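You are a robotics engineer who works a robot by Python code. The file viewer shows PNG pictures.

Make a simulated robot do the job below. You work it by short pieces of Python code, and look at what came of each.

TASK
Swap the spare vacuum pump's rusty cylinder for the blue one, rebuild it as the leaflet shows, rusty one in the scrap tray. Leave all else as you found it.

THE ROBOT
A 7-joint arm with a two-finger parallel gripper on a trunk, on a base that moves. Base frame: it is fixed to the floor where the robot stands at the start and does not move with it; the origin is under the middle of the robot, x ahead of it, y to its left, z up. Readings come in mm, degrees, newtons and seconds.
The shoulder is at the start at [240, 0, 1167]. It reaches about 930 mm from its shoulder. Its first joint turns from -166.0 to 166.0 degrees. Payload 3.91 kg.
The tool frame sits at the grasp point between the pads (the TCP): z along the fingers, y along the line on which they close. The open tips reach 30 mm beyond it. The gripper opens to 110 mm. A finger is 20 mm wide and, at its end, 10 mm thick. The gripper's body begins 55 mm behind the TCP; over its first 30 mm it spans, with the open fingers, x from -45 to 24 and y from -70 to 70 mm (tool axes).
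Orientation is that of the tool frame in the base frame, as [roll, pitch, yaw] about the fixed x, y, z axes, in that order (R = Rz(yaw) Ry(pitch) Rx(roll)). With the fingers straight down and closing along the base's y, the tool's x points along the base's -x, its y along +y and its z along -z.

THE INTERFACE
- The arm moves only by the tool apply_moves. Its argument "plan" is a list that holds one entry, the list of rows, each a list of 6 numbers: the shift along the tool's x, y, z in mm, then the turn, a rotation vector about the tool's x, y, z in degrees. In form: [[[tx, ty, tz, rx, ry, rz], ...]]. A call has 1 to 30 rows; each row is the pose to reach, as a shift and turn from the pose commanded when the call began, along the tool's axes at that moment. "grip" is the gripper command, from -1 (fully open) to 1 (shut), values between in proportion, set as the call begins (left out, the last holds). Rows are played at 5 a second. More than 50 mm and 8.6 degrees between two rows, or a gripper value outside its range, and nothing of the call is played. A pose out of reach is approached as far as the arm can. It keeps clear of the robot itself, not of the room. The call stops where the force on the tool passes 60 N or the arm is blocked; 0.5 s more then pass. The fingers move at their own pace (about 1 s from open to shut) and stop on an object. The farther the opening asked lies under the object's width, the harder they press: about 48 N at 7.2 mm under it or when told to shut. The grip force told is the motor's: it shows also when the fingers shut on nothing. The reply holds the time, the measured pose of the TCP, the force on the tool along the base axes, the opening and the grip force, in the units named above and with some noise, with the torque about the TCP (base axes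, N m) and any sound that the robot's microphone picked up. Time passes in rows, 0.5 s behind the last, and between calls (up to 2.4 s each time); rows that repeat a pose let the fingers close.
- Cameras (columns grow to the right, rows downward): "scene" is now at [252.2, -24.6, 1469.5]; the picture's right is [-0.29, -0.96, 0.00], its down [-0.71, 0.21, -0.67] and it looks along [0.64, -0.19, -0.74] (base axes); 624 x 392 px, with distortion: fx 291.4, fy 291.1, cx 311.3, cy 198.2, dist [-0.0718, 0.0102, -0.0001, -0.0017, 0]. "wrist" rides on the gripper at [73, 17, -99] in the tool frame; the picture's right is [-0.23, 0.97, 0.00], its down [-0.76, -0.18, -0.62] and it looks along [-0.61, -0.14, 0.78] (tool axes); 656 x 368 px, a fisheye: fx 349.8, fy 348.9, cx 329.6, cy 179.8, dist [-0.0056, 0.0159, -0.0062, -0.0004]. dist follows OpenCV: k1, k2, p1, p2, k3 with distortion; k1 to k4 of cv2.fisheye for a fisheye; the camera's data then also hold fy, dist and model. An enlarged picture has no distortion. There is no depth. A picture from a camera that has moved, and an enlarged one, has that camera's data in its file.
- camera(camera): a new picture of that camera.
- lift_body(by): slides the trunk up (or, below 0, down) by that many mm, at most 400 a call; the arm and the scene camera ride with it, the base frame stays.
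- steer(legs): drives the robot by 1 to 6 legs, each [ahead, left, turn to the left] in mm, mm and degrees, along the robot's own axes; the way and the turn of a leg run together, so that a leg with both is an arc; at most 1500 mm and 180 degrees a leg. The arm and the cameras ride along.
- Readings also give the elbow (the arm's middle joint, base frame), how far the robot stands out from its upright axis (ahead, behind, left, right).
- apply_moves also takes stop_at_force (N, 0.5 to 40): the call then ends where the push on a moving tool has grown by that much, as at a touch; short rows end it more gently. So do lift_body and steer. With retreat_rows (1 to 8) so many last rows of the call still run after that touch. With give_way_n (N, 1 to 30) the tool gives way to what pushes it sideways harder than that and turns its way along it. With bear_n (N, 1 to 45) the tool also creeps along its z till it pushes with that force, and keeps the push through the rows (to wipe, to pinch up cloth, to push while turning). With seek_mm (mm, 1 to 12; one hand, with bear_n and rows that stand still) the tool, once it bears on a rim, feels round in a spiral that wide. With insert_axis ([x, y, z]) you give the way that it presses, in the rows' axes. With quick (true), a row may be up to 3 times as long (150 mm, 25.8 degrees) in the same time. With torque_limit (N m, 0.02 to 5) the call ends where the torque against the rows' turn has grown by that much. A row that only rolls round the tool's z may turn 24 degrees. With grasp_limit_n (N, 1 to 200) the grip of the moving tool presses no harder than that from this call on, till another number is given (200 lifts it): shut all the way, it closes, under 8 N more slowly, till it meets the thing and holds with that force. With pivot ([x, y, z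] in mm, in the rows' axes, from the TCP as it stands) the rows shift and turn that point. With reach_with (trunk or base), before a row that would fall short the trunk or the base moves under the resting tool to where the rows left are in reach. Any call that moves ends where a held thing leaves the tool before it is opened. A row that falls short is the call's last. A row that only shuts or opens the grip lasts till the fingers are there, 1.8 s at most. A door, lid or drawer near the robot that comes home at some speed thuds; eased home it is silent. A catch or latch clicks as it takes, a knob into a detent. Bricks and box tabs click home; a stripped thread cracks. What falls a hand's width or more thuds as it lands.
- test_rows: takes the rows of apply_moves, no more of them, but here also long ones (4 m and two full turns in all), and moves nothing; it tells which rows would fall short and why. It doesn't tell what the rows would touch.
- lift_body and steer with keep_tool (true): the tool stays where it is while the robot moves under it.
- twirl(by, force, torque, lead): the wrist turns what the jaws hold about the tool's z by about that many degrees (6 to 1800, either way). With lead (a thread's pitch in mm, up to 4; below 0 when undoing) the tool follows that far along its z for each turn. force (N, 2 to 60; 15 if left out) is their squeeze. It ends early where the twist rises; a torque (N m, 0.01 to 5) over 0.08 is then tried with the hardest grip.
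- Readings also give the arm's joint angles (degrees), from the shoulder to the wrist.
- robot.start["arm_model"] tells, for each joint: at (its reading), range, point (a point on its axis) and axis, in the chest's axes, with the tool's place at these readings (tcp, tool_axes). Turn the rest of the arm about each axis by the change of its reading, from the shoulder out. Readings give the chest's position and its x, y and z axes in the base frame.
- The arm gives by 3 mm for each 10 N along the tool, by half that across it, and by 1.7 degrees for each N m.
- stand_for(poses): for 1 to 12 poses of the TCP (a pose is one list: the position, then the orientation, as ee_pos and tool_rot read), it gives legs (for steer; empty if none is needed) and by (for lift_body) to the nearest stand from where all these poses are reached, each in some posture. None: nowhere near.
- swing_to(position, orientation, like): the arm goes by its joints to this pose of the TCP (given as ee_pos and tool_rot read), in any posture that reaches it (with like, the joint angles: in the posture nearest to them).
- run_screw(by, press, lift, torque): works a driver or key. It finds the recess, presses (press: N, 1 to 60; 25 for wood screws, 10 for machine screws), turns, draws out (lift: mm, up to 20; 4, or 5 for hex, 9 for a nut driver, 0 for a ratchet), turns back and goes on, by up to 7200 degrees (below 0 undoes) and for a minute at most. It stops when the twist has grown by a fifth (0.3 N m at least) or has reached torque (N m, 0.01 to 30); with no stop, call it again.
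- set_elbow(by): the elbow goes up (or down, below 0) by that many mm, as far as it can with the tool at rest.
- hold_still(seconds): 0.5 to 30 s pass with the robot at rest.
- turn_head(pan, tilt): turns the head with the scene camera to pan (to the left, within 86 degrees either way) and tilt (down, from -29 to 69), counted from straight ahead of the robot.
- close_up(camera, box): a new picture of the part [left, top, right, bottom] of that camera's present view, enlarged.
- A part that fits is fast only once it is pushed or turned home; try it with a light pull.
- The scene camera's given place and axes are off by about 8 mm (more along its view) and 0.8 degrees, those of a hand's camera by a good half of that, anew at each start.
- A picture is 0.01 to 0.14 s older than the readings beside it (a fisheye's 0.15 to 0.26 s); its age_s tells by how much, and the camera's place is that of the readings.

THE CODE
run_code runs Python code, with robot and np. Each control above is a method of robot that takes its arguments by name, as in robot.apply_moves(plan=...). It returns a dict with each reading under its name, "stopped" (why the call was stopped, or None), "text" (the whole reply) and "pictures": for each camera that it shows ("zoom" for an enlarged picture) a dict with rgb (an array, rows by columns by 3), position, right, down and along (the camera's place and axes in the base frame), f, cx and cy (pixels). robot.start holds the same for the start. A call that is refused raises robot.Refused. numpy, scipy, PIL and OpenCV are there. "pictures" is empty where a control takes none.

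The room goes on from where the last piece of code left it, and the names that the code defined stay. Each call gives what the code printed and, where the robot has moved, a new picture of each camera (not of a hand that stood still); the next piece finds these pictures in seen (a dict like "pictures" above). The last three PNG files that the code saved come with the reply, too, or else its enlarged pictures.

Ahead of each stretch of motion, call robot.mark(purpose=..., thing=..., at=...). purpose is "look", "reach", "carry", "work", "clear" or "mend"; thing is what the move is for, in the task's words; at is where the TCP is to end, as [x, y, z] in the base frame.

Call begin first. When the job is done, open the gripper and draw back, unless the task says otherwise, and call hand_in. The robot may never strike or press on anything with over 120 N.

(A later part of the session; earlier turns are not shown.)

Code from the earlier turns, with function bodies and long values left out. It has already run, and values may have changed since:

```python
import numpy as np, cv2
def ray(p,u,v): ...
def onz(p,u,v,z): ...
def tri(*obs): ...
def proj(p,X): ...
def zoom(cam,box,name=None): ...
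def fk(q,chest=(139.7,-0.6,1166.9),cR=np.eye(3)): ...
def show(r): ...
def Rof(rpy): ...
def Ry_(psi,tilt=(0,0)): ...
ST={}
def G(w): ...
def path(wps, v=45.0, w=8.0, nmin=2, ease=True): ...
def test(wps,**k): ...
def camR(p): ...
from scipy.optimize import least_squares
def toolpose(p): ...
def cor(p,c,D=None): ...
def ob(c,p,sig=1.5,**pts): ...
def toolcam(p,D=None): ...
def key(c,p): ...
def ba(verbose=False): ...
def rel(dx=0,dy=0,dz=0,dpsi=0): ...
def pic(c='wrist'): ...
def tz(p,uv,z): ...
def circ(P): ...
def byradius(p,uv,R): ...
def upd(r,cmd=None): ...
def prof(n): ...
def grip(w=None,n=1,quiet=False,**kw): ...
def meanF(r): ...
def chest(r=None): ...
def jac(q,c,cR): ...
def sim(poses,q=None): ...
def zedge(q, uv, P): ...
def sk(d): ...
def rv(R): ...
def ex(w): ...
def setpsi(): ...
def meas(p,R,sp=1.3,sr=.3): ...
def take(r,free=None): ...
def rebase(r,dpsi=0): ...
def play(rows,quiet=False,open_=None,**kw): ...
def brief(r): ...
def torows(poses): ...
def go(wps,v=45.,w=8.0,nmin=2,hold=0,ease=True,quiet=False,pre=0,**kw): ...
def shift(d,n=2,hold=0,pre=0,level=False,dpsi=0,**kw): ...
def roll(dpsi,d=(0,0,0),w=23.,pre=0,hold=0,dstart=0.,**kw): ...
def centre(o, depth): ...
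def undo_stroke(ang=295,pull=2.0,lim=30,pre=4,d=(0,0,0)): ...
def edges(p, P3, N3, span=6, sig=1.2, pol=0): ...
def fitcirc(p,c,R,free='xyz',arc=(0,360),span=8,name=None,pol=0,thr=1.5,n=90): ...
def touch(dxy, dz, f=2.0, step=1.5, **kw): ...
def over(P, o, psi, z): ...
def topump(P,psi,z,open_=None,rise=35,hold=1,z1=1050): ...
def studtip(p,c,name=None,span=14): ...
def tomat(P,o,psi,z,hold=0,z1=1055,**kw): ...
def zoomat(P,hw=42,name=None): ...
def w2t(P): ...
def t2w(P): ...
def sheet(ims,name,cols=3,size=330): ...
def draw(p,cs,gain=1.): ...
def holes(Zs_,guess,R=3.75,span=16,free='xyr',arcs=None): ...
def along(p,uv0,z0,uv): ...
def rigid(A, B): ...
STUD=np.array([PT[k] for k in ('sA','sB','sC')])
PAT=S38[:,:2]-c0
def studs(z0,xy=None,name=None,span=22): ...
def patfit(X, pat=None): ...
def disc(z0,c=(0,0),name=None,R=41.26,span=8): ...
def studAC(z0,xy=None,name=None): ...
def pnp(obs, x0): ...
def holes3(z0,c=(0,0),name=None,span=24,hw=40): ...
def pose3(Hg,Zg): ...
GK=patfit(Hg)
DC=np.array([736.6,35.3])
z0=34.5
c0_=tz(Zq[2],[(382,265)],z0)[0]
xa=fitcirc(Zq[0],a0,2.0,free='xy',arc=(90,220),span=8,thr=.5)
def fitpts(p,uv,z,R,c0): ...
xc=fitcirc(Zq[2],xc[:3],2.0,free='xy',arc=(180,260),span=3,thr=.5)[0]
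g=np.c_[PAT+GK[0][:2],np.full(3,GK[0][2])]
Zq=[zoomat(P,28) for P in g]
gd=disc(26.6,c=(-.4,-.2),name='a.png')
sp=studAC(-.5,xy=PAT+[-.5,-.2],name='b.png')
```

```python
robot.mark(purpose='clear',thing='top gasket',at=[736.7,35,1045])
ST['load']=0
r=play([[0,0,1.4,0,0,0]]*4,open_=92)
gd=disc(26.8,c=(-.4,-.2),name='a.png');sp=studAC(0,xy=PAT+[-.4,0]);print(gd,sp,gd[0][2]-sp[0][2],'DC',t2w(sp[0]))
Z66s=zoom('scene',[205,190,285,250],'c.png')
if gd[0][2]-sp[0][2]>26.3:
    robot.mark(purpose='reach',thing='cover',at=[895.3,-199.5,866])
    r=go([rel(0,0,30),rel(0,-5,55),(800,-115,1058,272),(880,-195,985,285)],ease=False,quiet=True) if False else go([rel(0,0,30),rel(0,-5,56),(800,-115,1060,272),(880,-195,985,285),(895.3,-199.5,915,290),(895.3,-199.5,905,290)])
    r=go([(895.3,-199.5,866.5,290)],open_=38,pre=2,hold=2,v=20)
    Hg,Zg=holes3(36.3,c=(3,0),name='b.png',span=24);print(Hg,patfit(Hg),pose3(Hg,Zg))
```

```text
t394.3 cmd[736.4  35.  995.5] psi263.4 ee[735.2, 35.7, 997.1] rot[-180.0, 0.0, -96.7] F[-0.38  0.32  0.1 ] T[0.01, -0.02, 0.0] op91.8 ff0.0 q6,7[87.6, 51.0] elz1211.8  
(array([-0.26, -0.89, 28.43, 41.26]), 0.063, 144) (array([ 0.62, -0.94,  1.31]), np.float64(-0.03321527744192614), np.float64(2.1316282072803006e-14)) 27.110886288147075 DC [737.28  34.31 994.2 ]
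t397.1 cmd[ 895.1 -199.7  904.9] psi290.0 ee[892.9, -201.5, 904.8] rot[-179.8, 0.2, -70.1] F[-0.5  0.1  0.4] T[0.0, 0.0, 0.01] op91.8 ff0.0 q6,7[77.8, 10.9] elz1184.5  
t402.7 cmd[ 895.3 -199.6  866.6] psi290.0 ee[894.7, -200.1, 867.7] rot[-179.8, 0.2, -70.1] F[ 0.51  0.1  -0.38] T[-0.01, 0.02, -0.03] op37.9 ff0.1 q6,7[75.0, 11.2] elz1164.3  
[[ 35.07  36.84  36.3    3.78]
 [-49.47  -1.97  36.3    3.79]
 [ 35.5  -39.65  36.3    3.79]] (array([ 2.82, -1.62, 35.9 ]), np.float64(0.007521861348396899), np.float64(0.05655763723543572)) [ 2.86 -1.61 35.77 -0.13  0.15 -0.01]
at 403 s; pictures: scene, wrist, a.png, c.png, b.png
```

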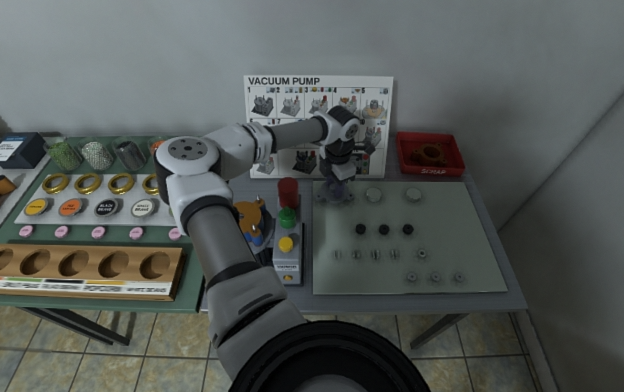

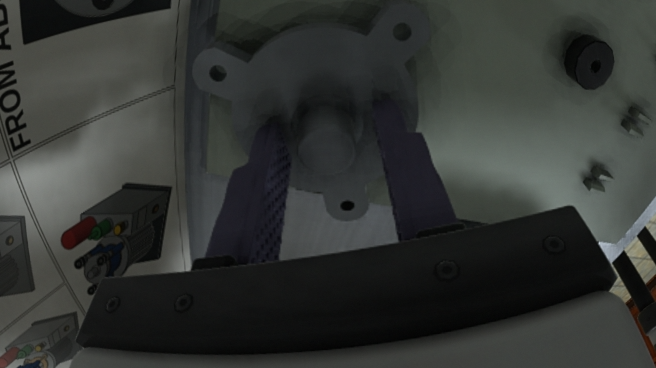

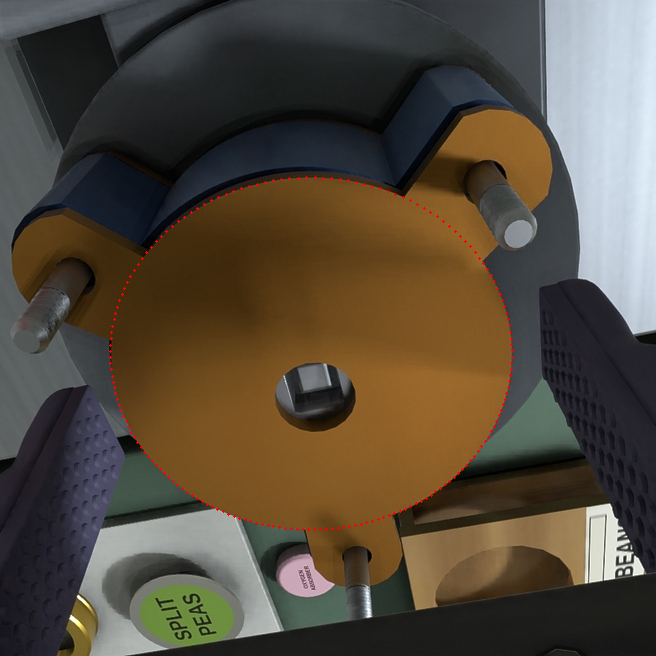

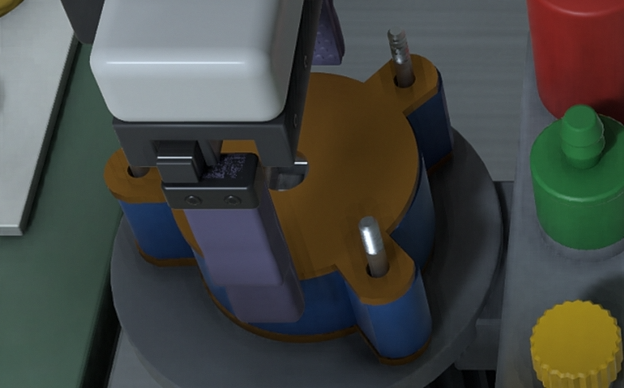

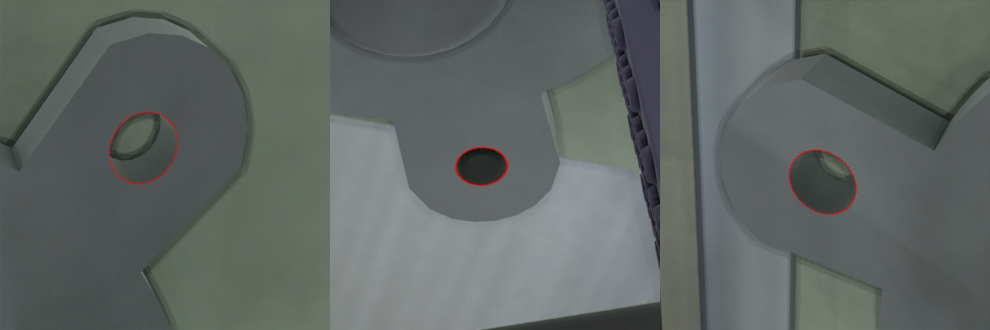

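```python
robot.mark(purpose='carry',thing='cover',at=[736.7,38.8,1015])
r=play([[-.5,-1.3,-.3,0,0,0]]*7,grip=1.0,grasp_limit_n=40)
ST['load']=2
r=shift((0,0,20),n=4,hold=1)
Hg,Zg=holes3(36.2,c=(3.3,0),name='b.png',span=20);CV=patfit(Hg);print(Hg,CV,pose3(Hg,Zg))
```

```text
t404.2 cmd[ 896.3 -198.7  866.9] psi290.0 ee[896.5, -198.9, 867.7] rot[-179.8, 0.2, -70.1] F[-0.17 -0.11  0.06] T[0.0, -0.03, -0.01] op22.5 ff36.7 q6,7[75.0, 11.4] elz1164.3  
t405.3 cmd[ 896.4 -198.6  886.8] psi290.0 ee[897.7, -198.1, 887.9] rot[-179.8, 0.2, -70.1] F[-0.4  0.  -1.9] T[0.02, -0.02, 0.01] op22.5 ff37.5 q6,7[76.5, 11.6] elz1176.4  
[[ 35.54  38.3   36.2    3.77]
 [-48.84  -0.47  36.2    3.78]
 [ 36.02 -38.06  36.2    3.78]] (array([ 3.25, -0.14, 36.03]), np.float64(0.032605283868379714), np.float64(0.059482472894387683)) [ 3.3  -0.15 35.87 -0.31  0.16 -0.01]
at 405 s; pictures: scene, wrist, b.png
```

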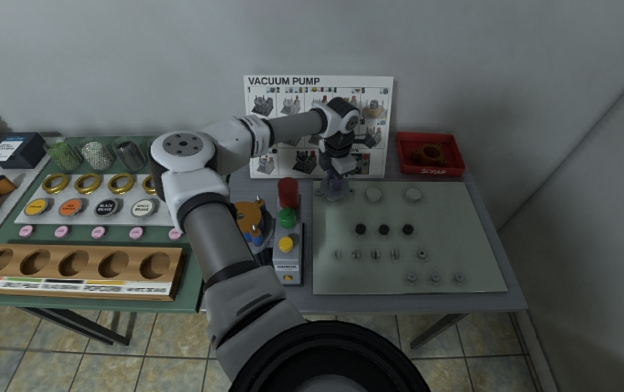

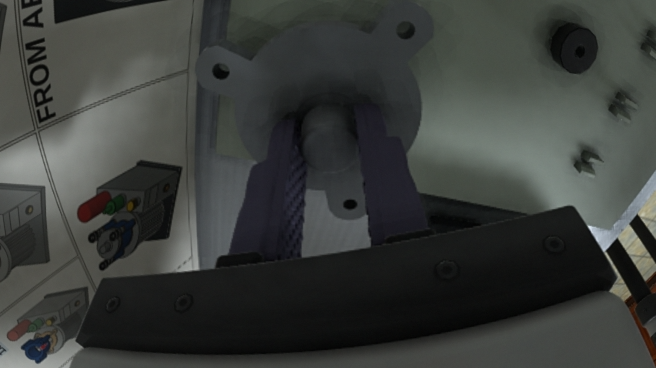

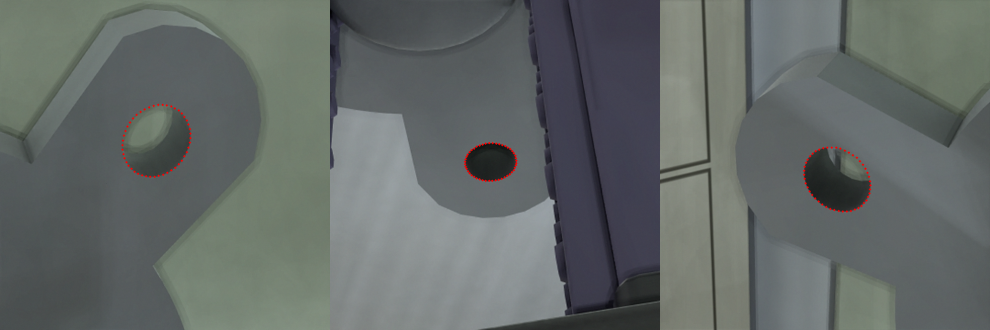

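```python
T=over(DC,CV[0],263.5+CV[1],1080)
r=go([(888,-195,960,287),(815,-125,1072,274),(T[0]+8,T[1]-25,1086,264.5),T],v=38,hold=2)
g=np.array([w2t(P) for P in STUD]);print(g)
Zq=[zoomat(P,26) for P in g[[0,2]]]
X=[fitcirc(z,P,2.0,free='xy',span=26,arc=(0,356),thr=.6)[0] for z,P in zip(Zq,g[[0,2]])];sheet([draw(z,[x],1.4) for z,x in zip(Zq,X)],'b.png',cols=2,size=656);print(patfit(X,PAT[[0,2]]))
Z67=zoom('wrist',[195,0,475,240],'a.png')
```

```text
t408.4 cmd[ 736.9   38.4 1079.8] psi263.5 ee[738.0, 36.3, 1078.7] rot[179.7, -0.2, -96.5] F[-0.02  0.19 -1.89] T[0.01, -0.01, 0.0] op22.5 ff37.3 q6,7[94.1, 52.4] elz1252.5  
[[ 34.99  38.46  85.91]
 [-48.73  -0.36  84.41]
 [ 35.58 -37.97  85.62]]
(array([ 3.31,  0.07, 84.16]), np.float64(-0.07761683989514755), np.float64(1.347828515463334e-09))
at 408 s; pictures: scene, wrist, b.png, a.png
```

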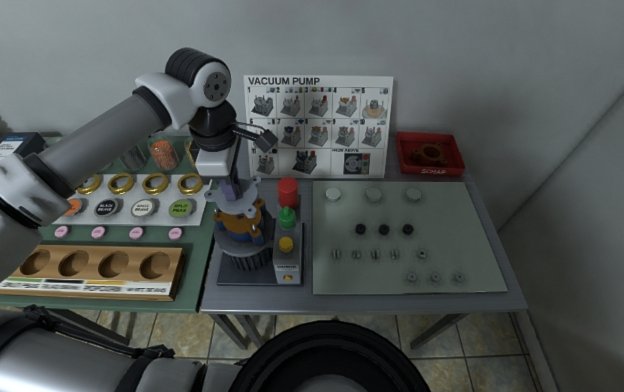

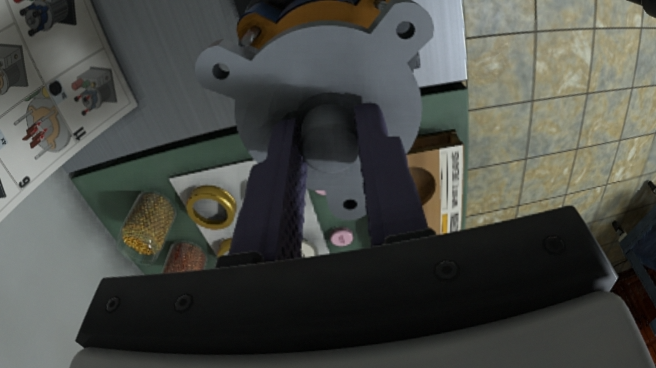

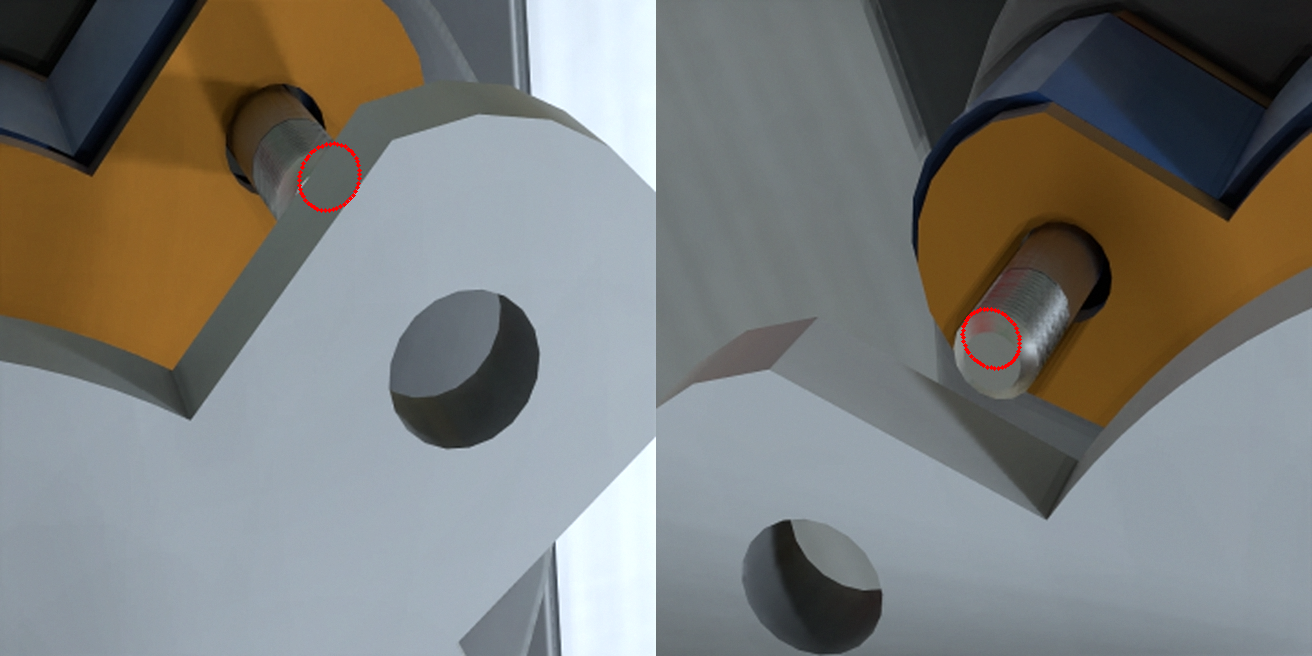

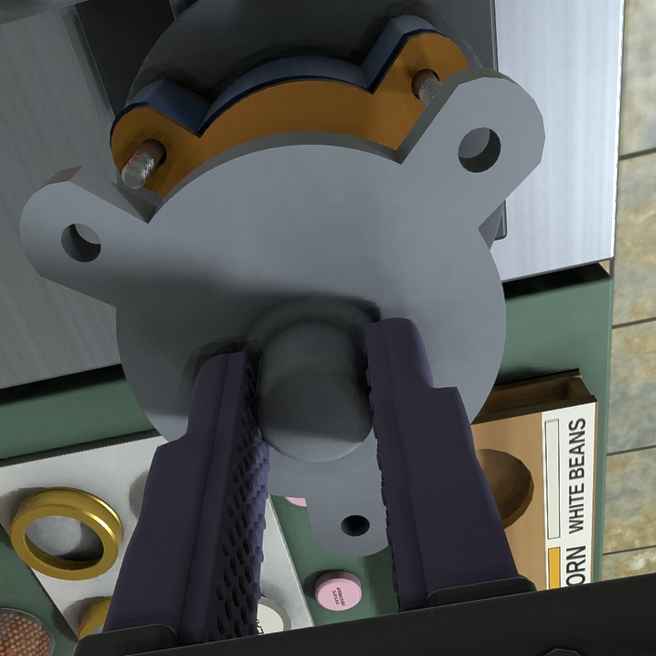

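```python
zr=99
ra=fitpts(Zq[0],[(253,168),(256,150),(268,130),(290,119),(318,122)],zr,3.0,g[0]);rc=fitpts(Zq[1],[(349,268),(369,268),(394,278),(410,298)],zr,3.0,g[2])
ra=fitcirc(Zq[0],ra[:3],3.0,free='xy',arc=(-90,25),span=3,thr=.5)[0];rc=fitcirc(Zq[1],rc[:3],3.0,free='xy',arc=(-10,90),span=3,thr=.5)[0]
sp=patfit([ra,rc],PAT[[0,2]]);print(ra,rc,sp)
for z in (84,85,86): print(z,tz(Zq[1],[(335,362)],z)[0][:2]-PAT[2])
sheet([draw(Zq[0],[ra],1.4),draw(Zq[1],[rc],1.4)],'b.png',cols=2,size=656);print(CV,toolpose(Zq[0])[0])
```

```text
[33.88 37.84 99.    3.  ] [ 34.1  -38.61  99.     3.  ] (array([ 1.54, -0.53, 98.26]), np.float64(-0.1204643345829118), np.float64(5.439986239252903e-10))
84 [ 1.8  -0.52]
85 [ 1.58 -0.83]
86 [ 1.37 -1.13]
(array([ 3.25, -0.14, 36.03]), np.float64(0.032605283868379714), np.float64(0.059482472894387683)) [ 737.24   37.11 1077.92]
at 408 s; pictures: b.png
```

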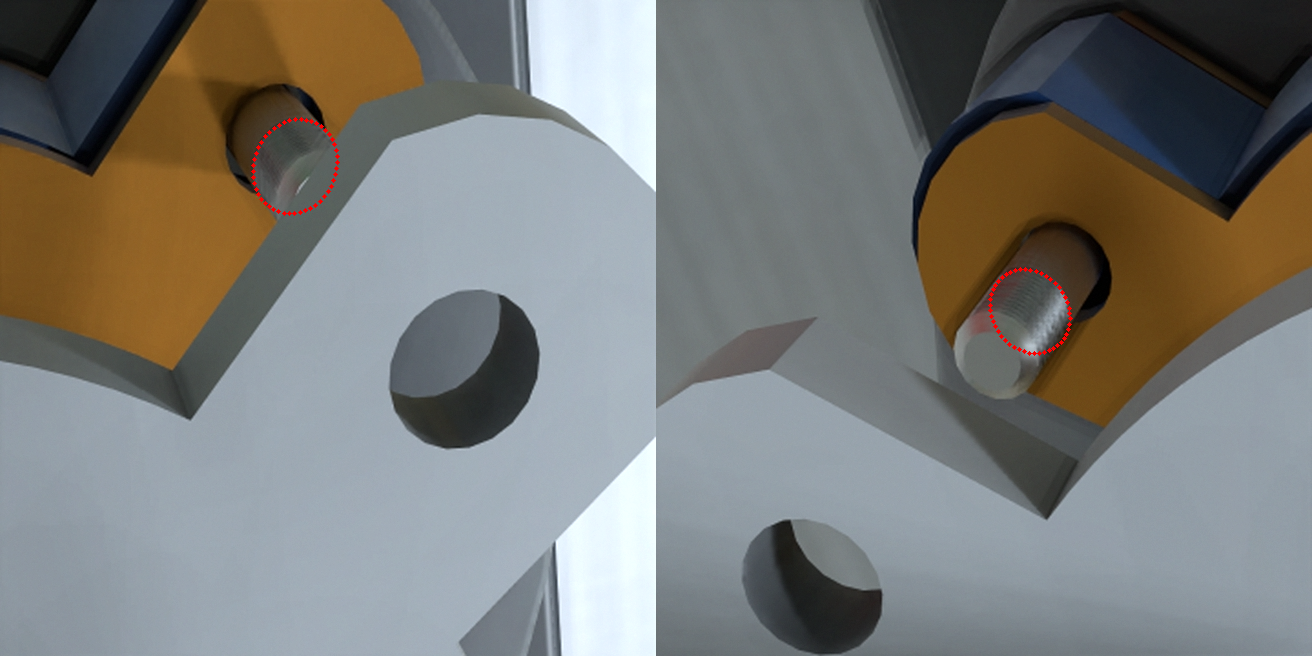

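```python
r=play([[-1.1,-.3,z,0,0,-.1] for z in (5,10,15,20,25,30,34,36.5,38.5,40.5,42.5,45,48,51,51,51)],stop_at_force=7)
g=np.c_[PAT+CV[0][:2],np.full(3,36)];Zq=[zoomat(P,28) for P in g];sheet([z['rgb'] for z in Zq],'b.png',cols=3,size=420);Z68s=zoom('scene',[205,185,285,245],'c.png')
```

```text
t411.8 cmd[ 737.5   39.4 1028.9] psi263.6 ee[738.2, 39.4, 1030.6] rot[179.7, -0.2, -96.5] F[-0.09  0.4  -1.52] T[0.01, -0.02, -0.04] op22.5 ff37.1 q6,7[90.6, 52.0] elz1227.5
at 412 s; pictures: scene, wrist, b.png, c.png
```

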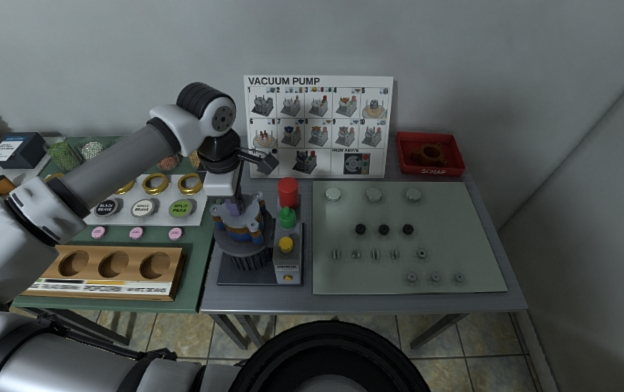

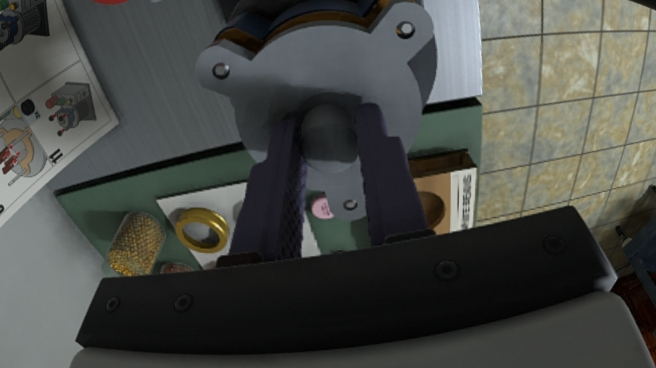

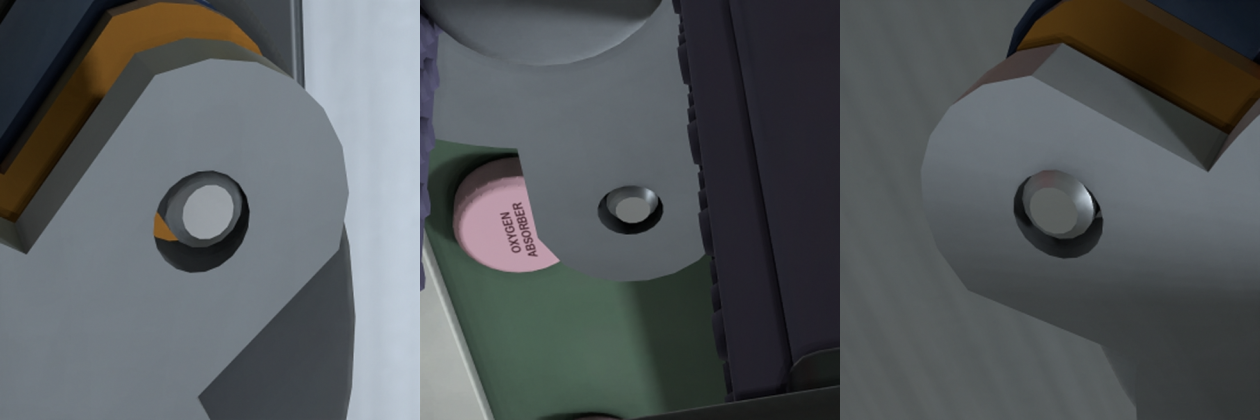

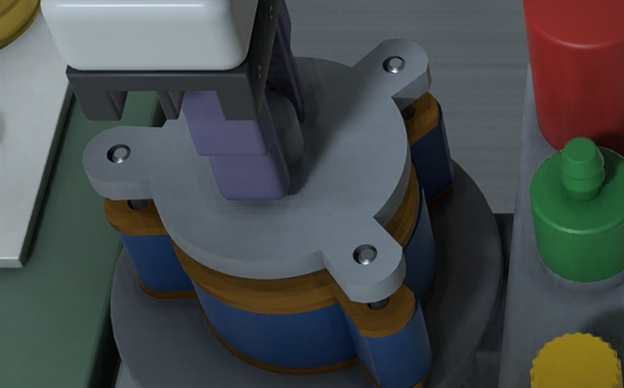

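```python
r=play([[.4,.3,z,0,0,0] for z in (3,7,10.5,13,14.5,16,17.5,19,20.5,22)],stop_at_force=9)
sp=studAC(20,xy=PAT+CV[0][:2],name='b.png');print(sp,36.0-sp[0][2])
if 36.0-sp[0][2]>13.8:
    robot.mark(purpose='clear',thing='cover',at=[737,39,1055])
    ST['load']=0
    r=play([[0,0,1.0,0,0,0]]*3,open_=36)
    sp=studAC(sp[0][2]-.5,xy=PAT+sp[0][:2]);g=np.c_[PAT+sp[0][:2],np.full(3,sp[0][2]+16.7)]
    Z69=zoom('wrist',[195,0,475,240]);cd=fitcirc(Z69,(*sp[0][:2],sp[0][2]+16.7),41.26,span=8,name='a.png',arc=(0,358),n=180);print(sp,cd,cd[0][2]-sp[0][2],'DC',t2w(sp[0]))
Z69s=zoom('scene',[205,190,285,250],'c.png')
```

```text
t413.1 cmd[ 737.3   39.4 1028.2] psi263.6 ee[737.2, 39.7, 1028.1] rot[-179.9, -0.1, -96.5] F[-0.4 -0.6 -1.3] T[0.03, 0.0, -0.01] op22.5 ff37.1 q6,7[90.2, 51.9] elz1226.4 | STOP: stopped in row 4: the force on the tool changed by as much as was asked; the commanded pos 
(array([ 3.38, -0.36, 20.48]), np.float64(0.48385320414409116), np.float64(1.2210676914037322e-10)) 15.51932948524675
t414.2 cmd[ 737.4   39.4 1027.5] psi263.6 ee[737.5, 39.7, 1028.0] rot[-179.9, -0.1, -96.5] F[ 0.28  0.17 -0.21] T[0.01, 0.02, -0.02] op36.1 ff0.1 q6,7[90.2, 51.9] elz1226.4  
(array([ 3.59, -0.59, 21.35]), np.float64(0.7012034080738087), np.float64(7.105427357601002e-15)) (array([ 3.22, -0.13, 37.33, 41.26]), 0.043, 109) 15.982920396197951 DC [ 737.55   35.8  1006.12]
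at 414 s; pictures: scene, wrist, b.png, a.png, c.png
```

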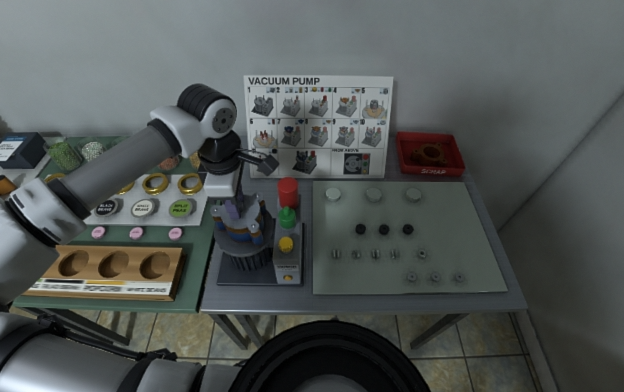

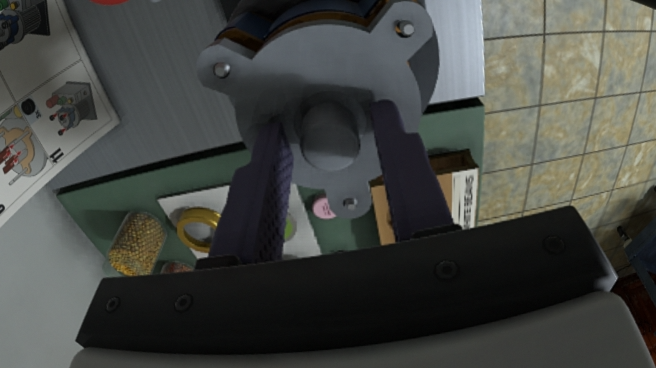

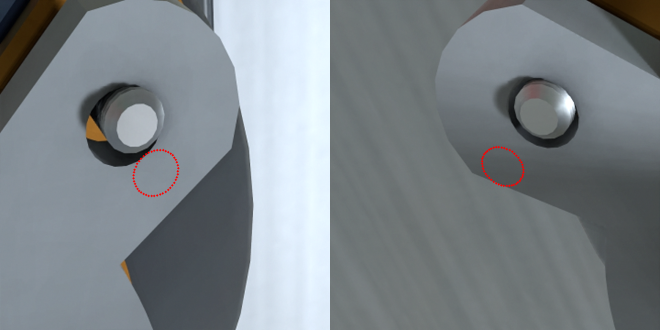

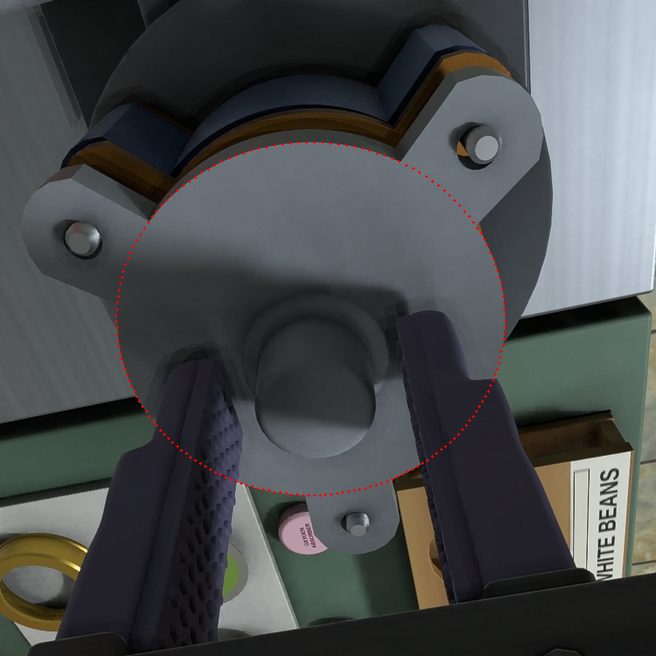

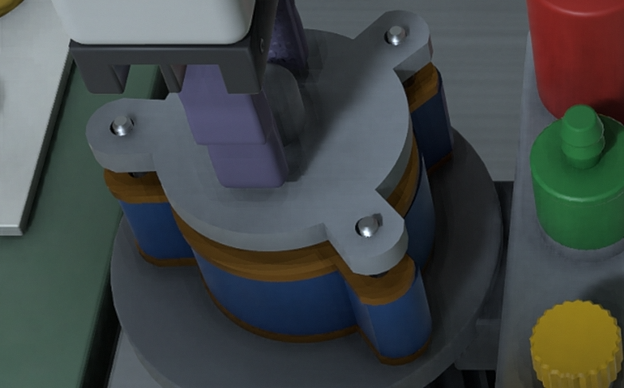

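```python
g=np.c_[PAT+[3.2,-.1],np.full(3,37.2)];Zq=[zoomat(P,26) for P in g];sheet([z['rgb'] for z in Zq],'b.png',cols=3,size=656)
Z70s=zoom('scene',[235,215,275,250],'c.png');Z70t=zoom('scene',[207,195,247,230],'a.png')
```

```text
at 414 s; pictures: b.png, c.png, a.png
```

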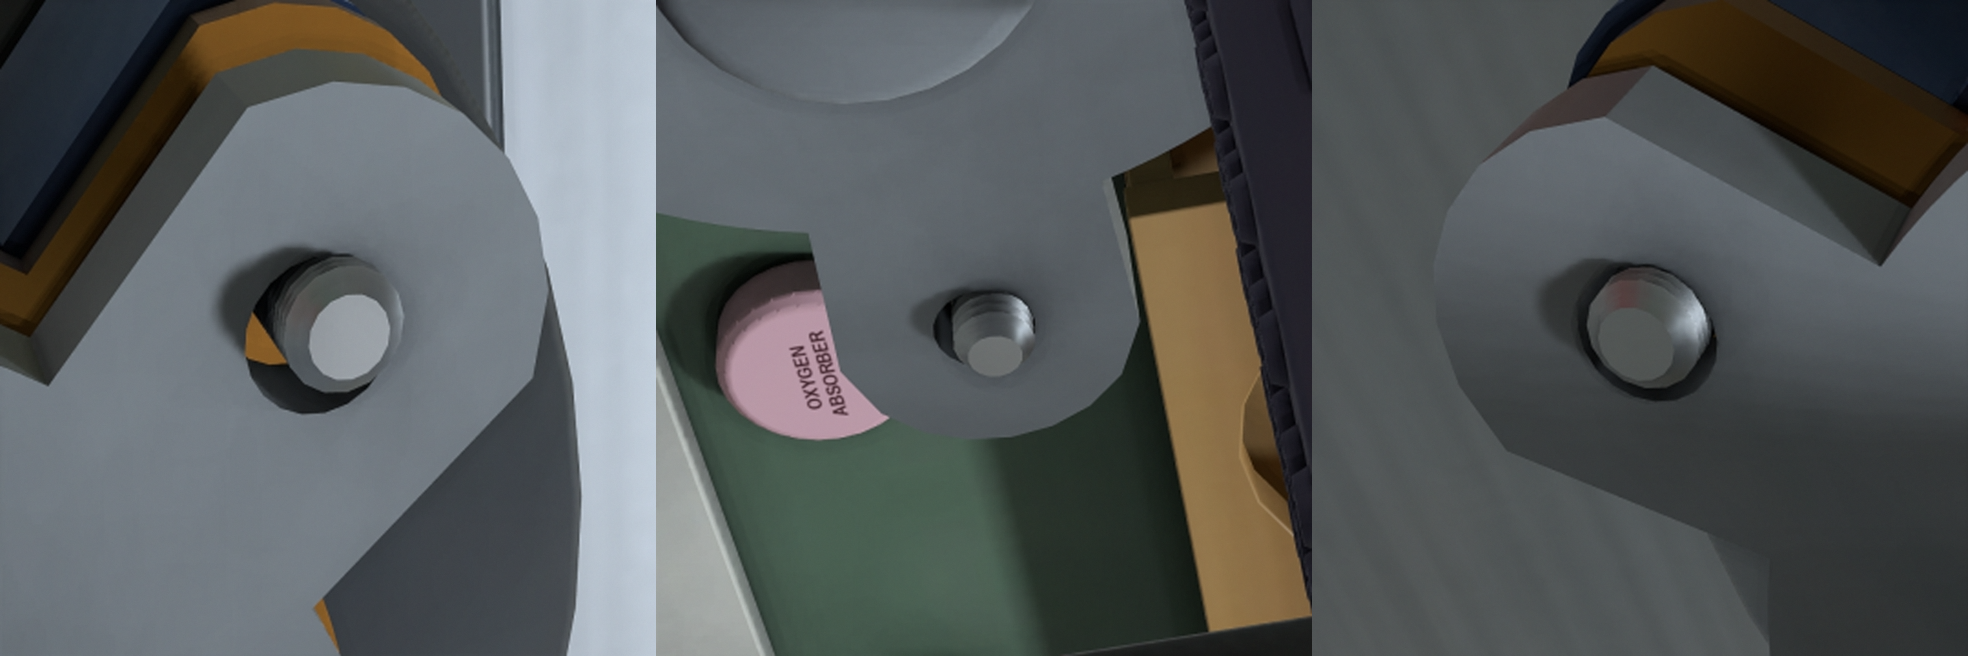

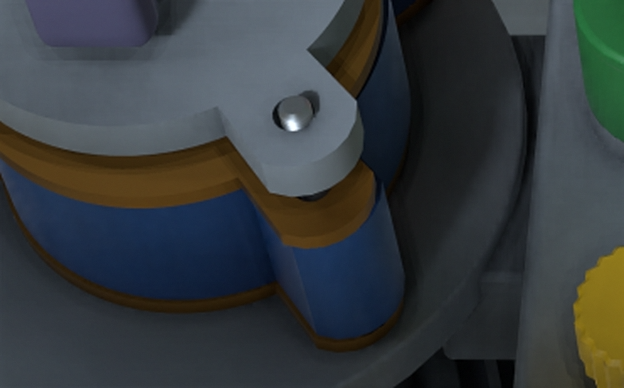

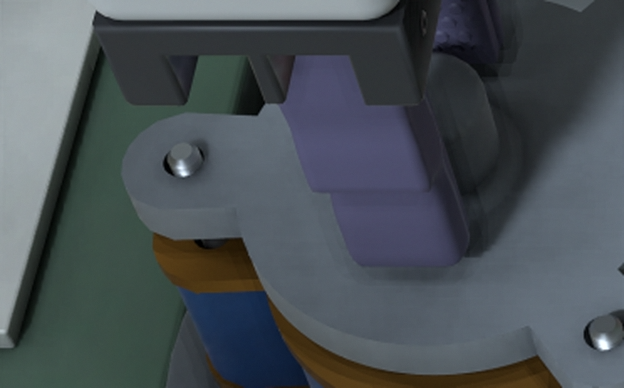

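```python
tips=[(349,337),(995-656,356),(1637-1312,340)]
X=np.array([fitcirc(z,tz(z,[uv],34)[0],2.0,free='xy',span=4,arc=(0,356),thr=.5)[0] for z,uv in zip(Zq,tips)]);sp=patfit(X)
hp=[[(246,350),(256,305),(290,268),(325,254),(252,385),(275,407),(310,414),(345,405),(372,385)],[(278,330),(284,308),(300,296),(325,291),(285,347),(300,359),(379,328)],[(266,320),(275,285),(300,268),(325,264),(404,348),(392,383),(350,401),(310,390),(280,362)]]
H=np.array([fitpts(z,uv,37.2,3.78,gg) for z,uv,gg in zip(Zq,hp,g)]);hf=patfit(H)
print(X,sp);print(H,hf,pose3(H,Zq))
sheet([draw(z,[x,h],1.3) for z,x,h in zip(Zq,X,H)],'b.png',cols=3,size=520)
```

```text
[[ 36.26  39.21  34.     2.  ]
 [-48.69   0.25  34.     2.  ]
 [ 36.69 -37.51  34.     2.  ]] (array([ 4.13,  0.68, 33.08]), np.float64(0.01928975322179705), np.float64(0.015304962114427667))
[[ 35.68  38.26  37.2    3.78]
 [-48.65  -0.37  37.2    3.78]
 [ 36.18 -37.96  37.2    3.78]] (array([ 3.35, -0.1 , 37.15]), np.float64(0.008546843351890229), np.float64(0.061451153974701356)) [ 3.42 -0.15 36.96 -0.72  0.14 -0.12]
at 414 s; pictures: b.png
```

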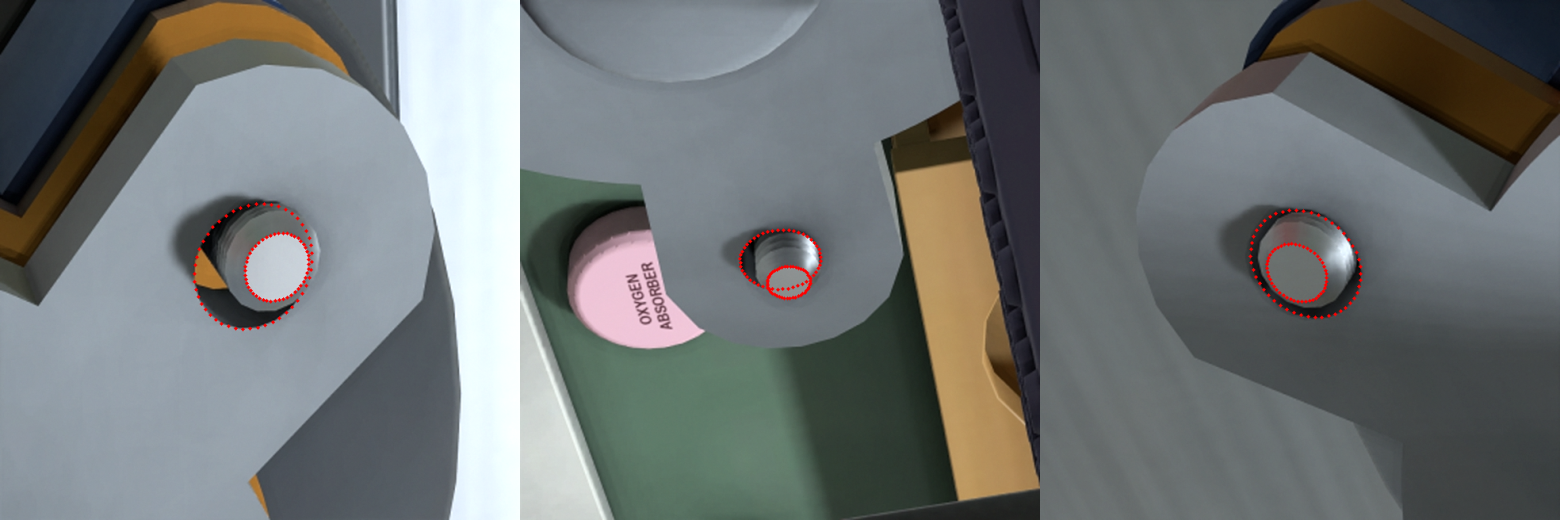

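```python
def tipsfit(c,z0,name=None,span=10):
    g=np.c_[PAT+c,np.full(3,z0)];Zq=[zoomat(P,26) for P in g];F=[fitcirc(z,P,2.0,free='xy',span=span,arc=(0,356),thr=.5) for z,P in zip(Zq,g)];X=np.array([f[0] for f in F])
    if name: sheet([draw(z,[x],1.3) for z,x in zip(Zq,X)],name,cols=3,size=450)
    return patfit(X),[f[1:] for f in F]
robot.mark(purpose='mend',thing='cover',at=[736.6,38.7,1014])
r=play([[0,0,.8,0,0,0]]*6,grip=1.0,grasp_limit_n=40)
ST['load']=2
r=play([[0,0,-1.2,0,0,0],[.8,.8,-1.2,0,0,0],[.8,.8,-1.2,0,0,0],[.8,.8,-1.2,0,0,0]])
print(tipsfit((3.35,-.1),33.5,name='b.png',span=16));print(disc(36.3,c=(3.3,-.1)))
```

```text
t416.2 cmd[ 737.3   39.3 1026.3] psi263.6 ee[738.0, 37.5, 1027.3] rot[180.0, -0.1, -96.5] F[ 0.03 -0.1   0.07] T[0.01, -0.01, -0.01] op22.7 ff37.6 q6,7[90.1, 51.8] elz1224.0  
t417.1 cmd[ 736.3   38.7 1027.4] psi263.6 ee[735.6, 40.2, 1027.6] rot[-179.9, -0.1, -96.5] F[ 0.67 -0.1   0.14] T[-0.02, 0.02, -0.05] op22.7 ff38.1 q6,7[90.2, 51.9] elz1223.1  
((array([ 3.4 , -0.62, 33.46]), np.float64(0.21350510740635878), np.float64(0.2685406280305642)), [(0.057, 56), (0.014, 85), (0.066, 49)])
(array([ 3.22, -0.22, 36.51, 41.26]), 0.056, 113)
at 417 s; pictures: scene, wrist, b.png
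```

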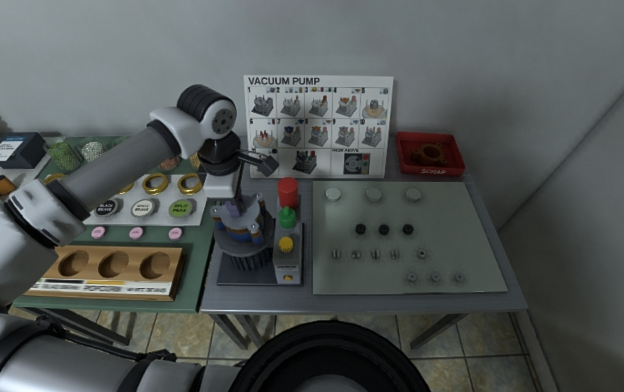

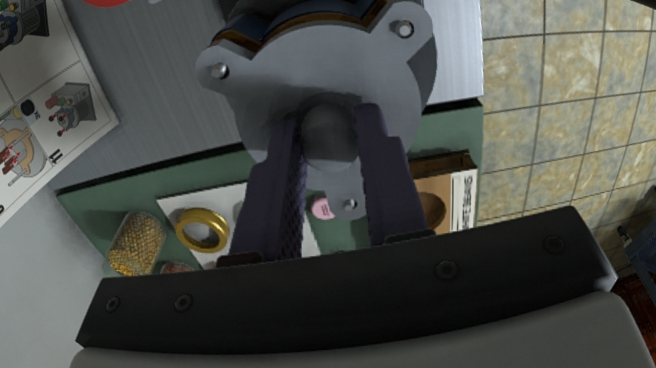

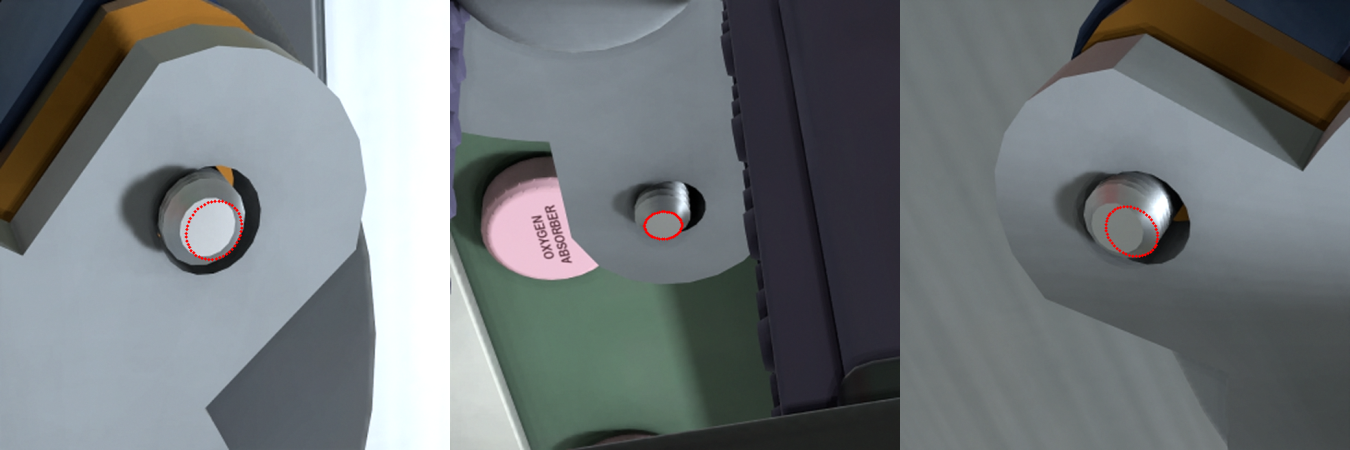

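```python
sp,e=tipsfit((3.6,-1.15),32.8,name='b.png',span=6);print(sp,e)
g=np.c_[PAT+[3.3,-.15],np.full(3,36.4)];Zq=[zoomat(P,26) for P in g]
H=np.array([fitcirc(z,P,3.78,free='xy',span=4,arc=a,thr=.5)[0] for z,P,a in zip(Zq,g,[(30,250),(-40,130),(0,170)])]);print(patfit(H))
```

```text
(array([ 3.73, -1.04, 33.01]), np.float64(0.10924716283511748), np.float64(0.2150563803653256)) [(0.057, 44), (0.023, 87), (0.024, 84)]
(array([ 3.41, -0.18, 36.12]), np.float64(-0.07489659651477927), np.float64(0.08329834836997918))
at 417 s; pictures: b.png
```

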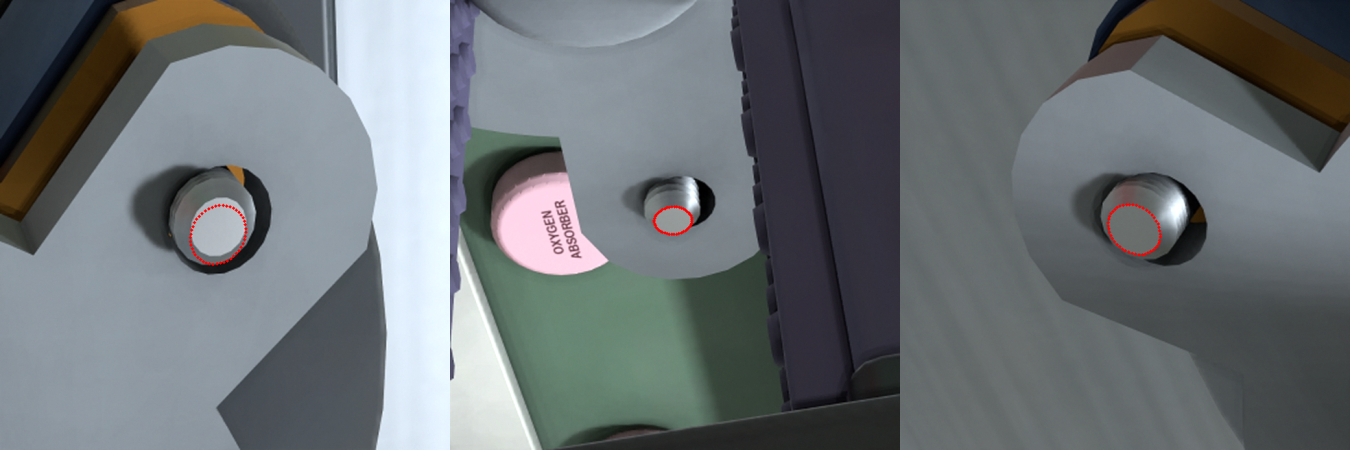

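```python
r=play([[.3*a,-.7*a,z,0,0,0] for a,z in [(0,.7),(.25,1.2),(.5,1.6),(.75,2.0),(1,2.5),(1,3.2),(1,4.5),(1,6),(1,7),(1,7),(1,7)]],stop_at_force=12)
g=np.c_[PAT+[3.3,-.15],np.full(3,32)];Zq=[zoomat(P,30) for P in g];sheet([z['rgb'] for z in Zq],'b.png',cols=3,size=450)
```

```text
t419.5 cmd[ 737.    38.5 1020.2] psi263.6 ee[736.9, 40.5, 1020.2] rot[180.0, -0.1, -96.5] F[-0.18 -0.02  0.32] T[0.0, -0.01, 0.01] op22.7 ff37.8 q6,7[89.7, 51.7] elz1221.1
at 420 s; pictures: scene, wrist, b.png
```

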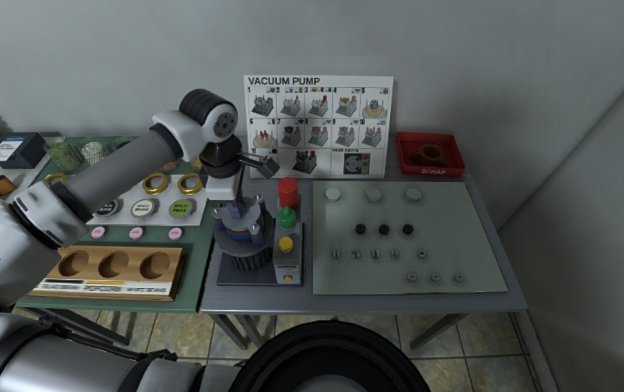

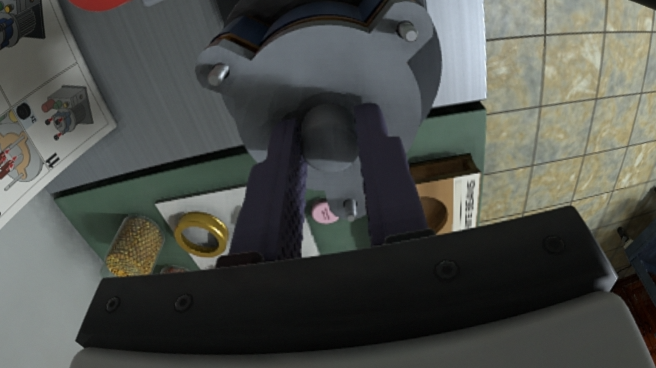

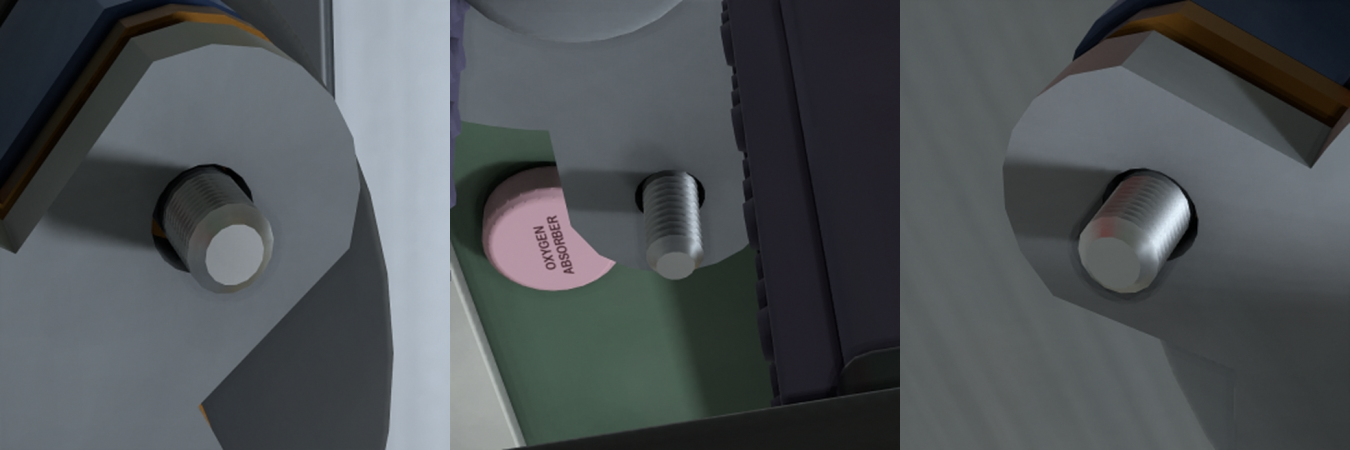

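```python
r=touch((0,0),12,f=9,step=1.5)
g=np.c_[PAT+[3.3,-.15],np.full(3,22)];Zq=[zoomat(P,30) for P in g];sheet([z['rgb'] for z in Zq],'b.png',cols=3,size=656)
print([proj(toolcam(z),[*(P[:2]),19.3]) for z,P in zip(Zq,g)]);Z71s=zoom('scene',[205,190,285,250],'c.png')
```

```text
t421.8 cmd[ 737.1   38.6 1012.6] psi263.6 ee[736.7, 38.1, 1013.1] rot[180.0, -0.1, -96.5] F[ 0.  -0.5  0.4] T[-0.02, 0.01, -0.01] op22.7 ff37.5 q6,7[89.3, 51.6] elz1216.9 | STOP: stopped in row 8: the force on the tool changed by as much as was asked; the commanded pos 
[array([[330.07, 360.48]]), array([[323.76, 353.25]]), array([[329.79, 361.98]])]
at 422 s; pictures: scene, wrist, b.png, c.png
```

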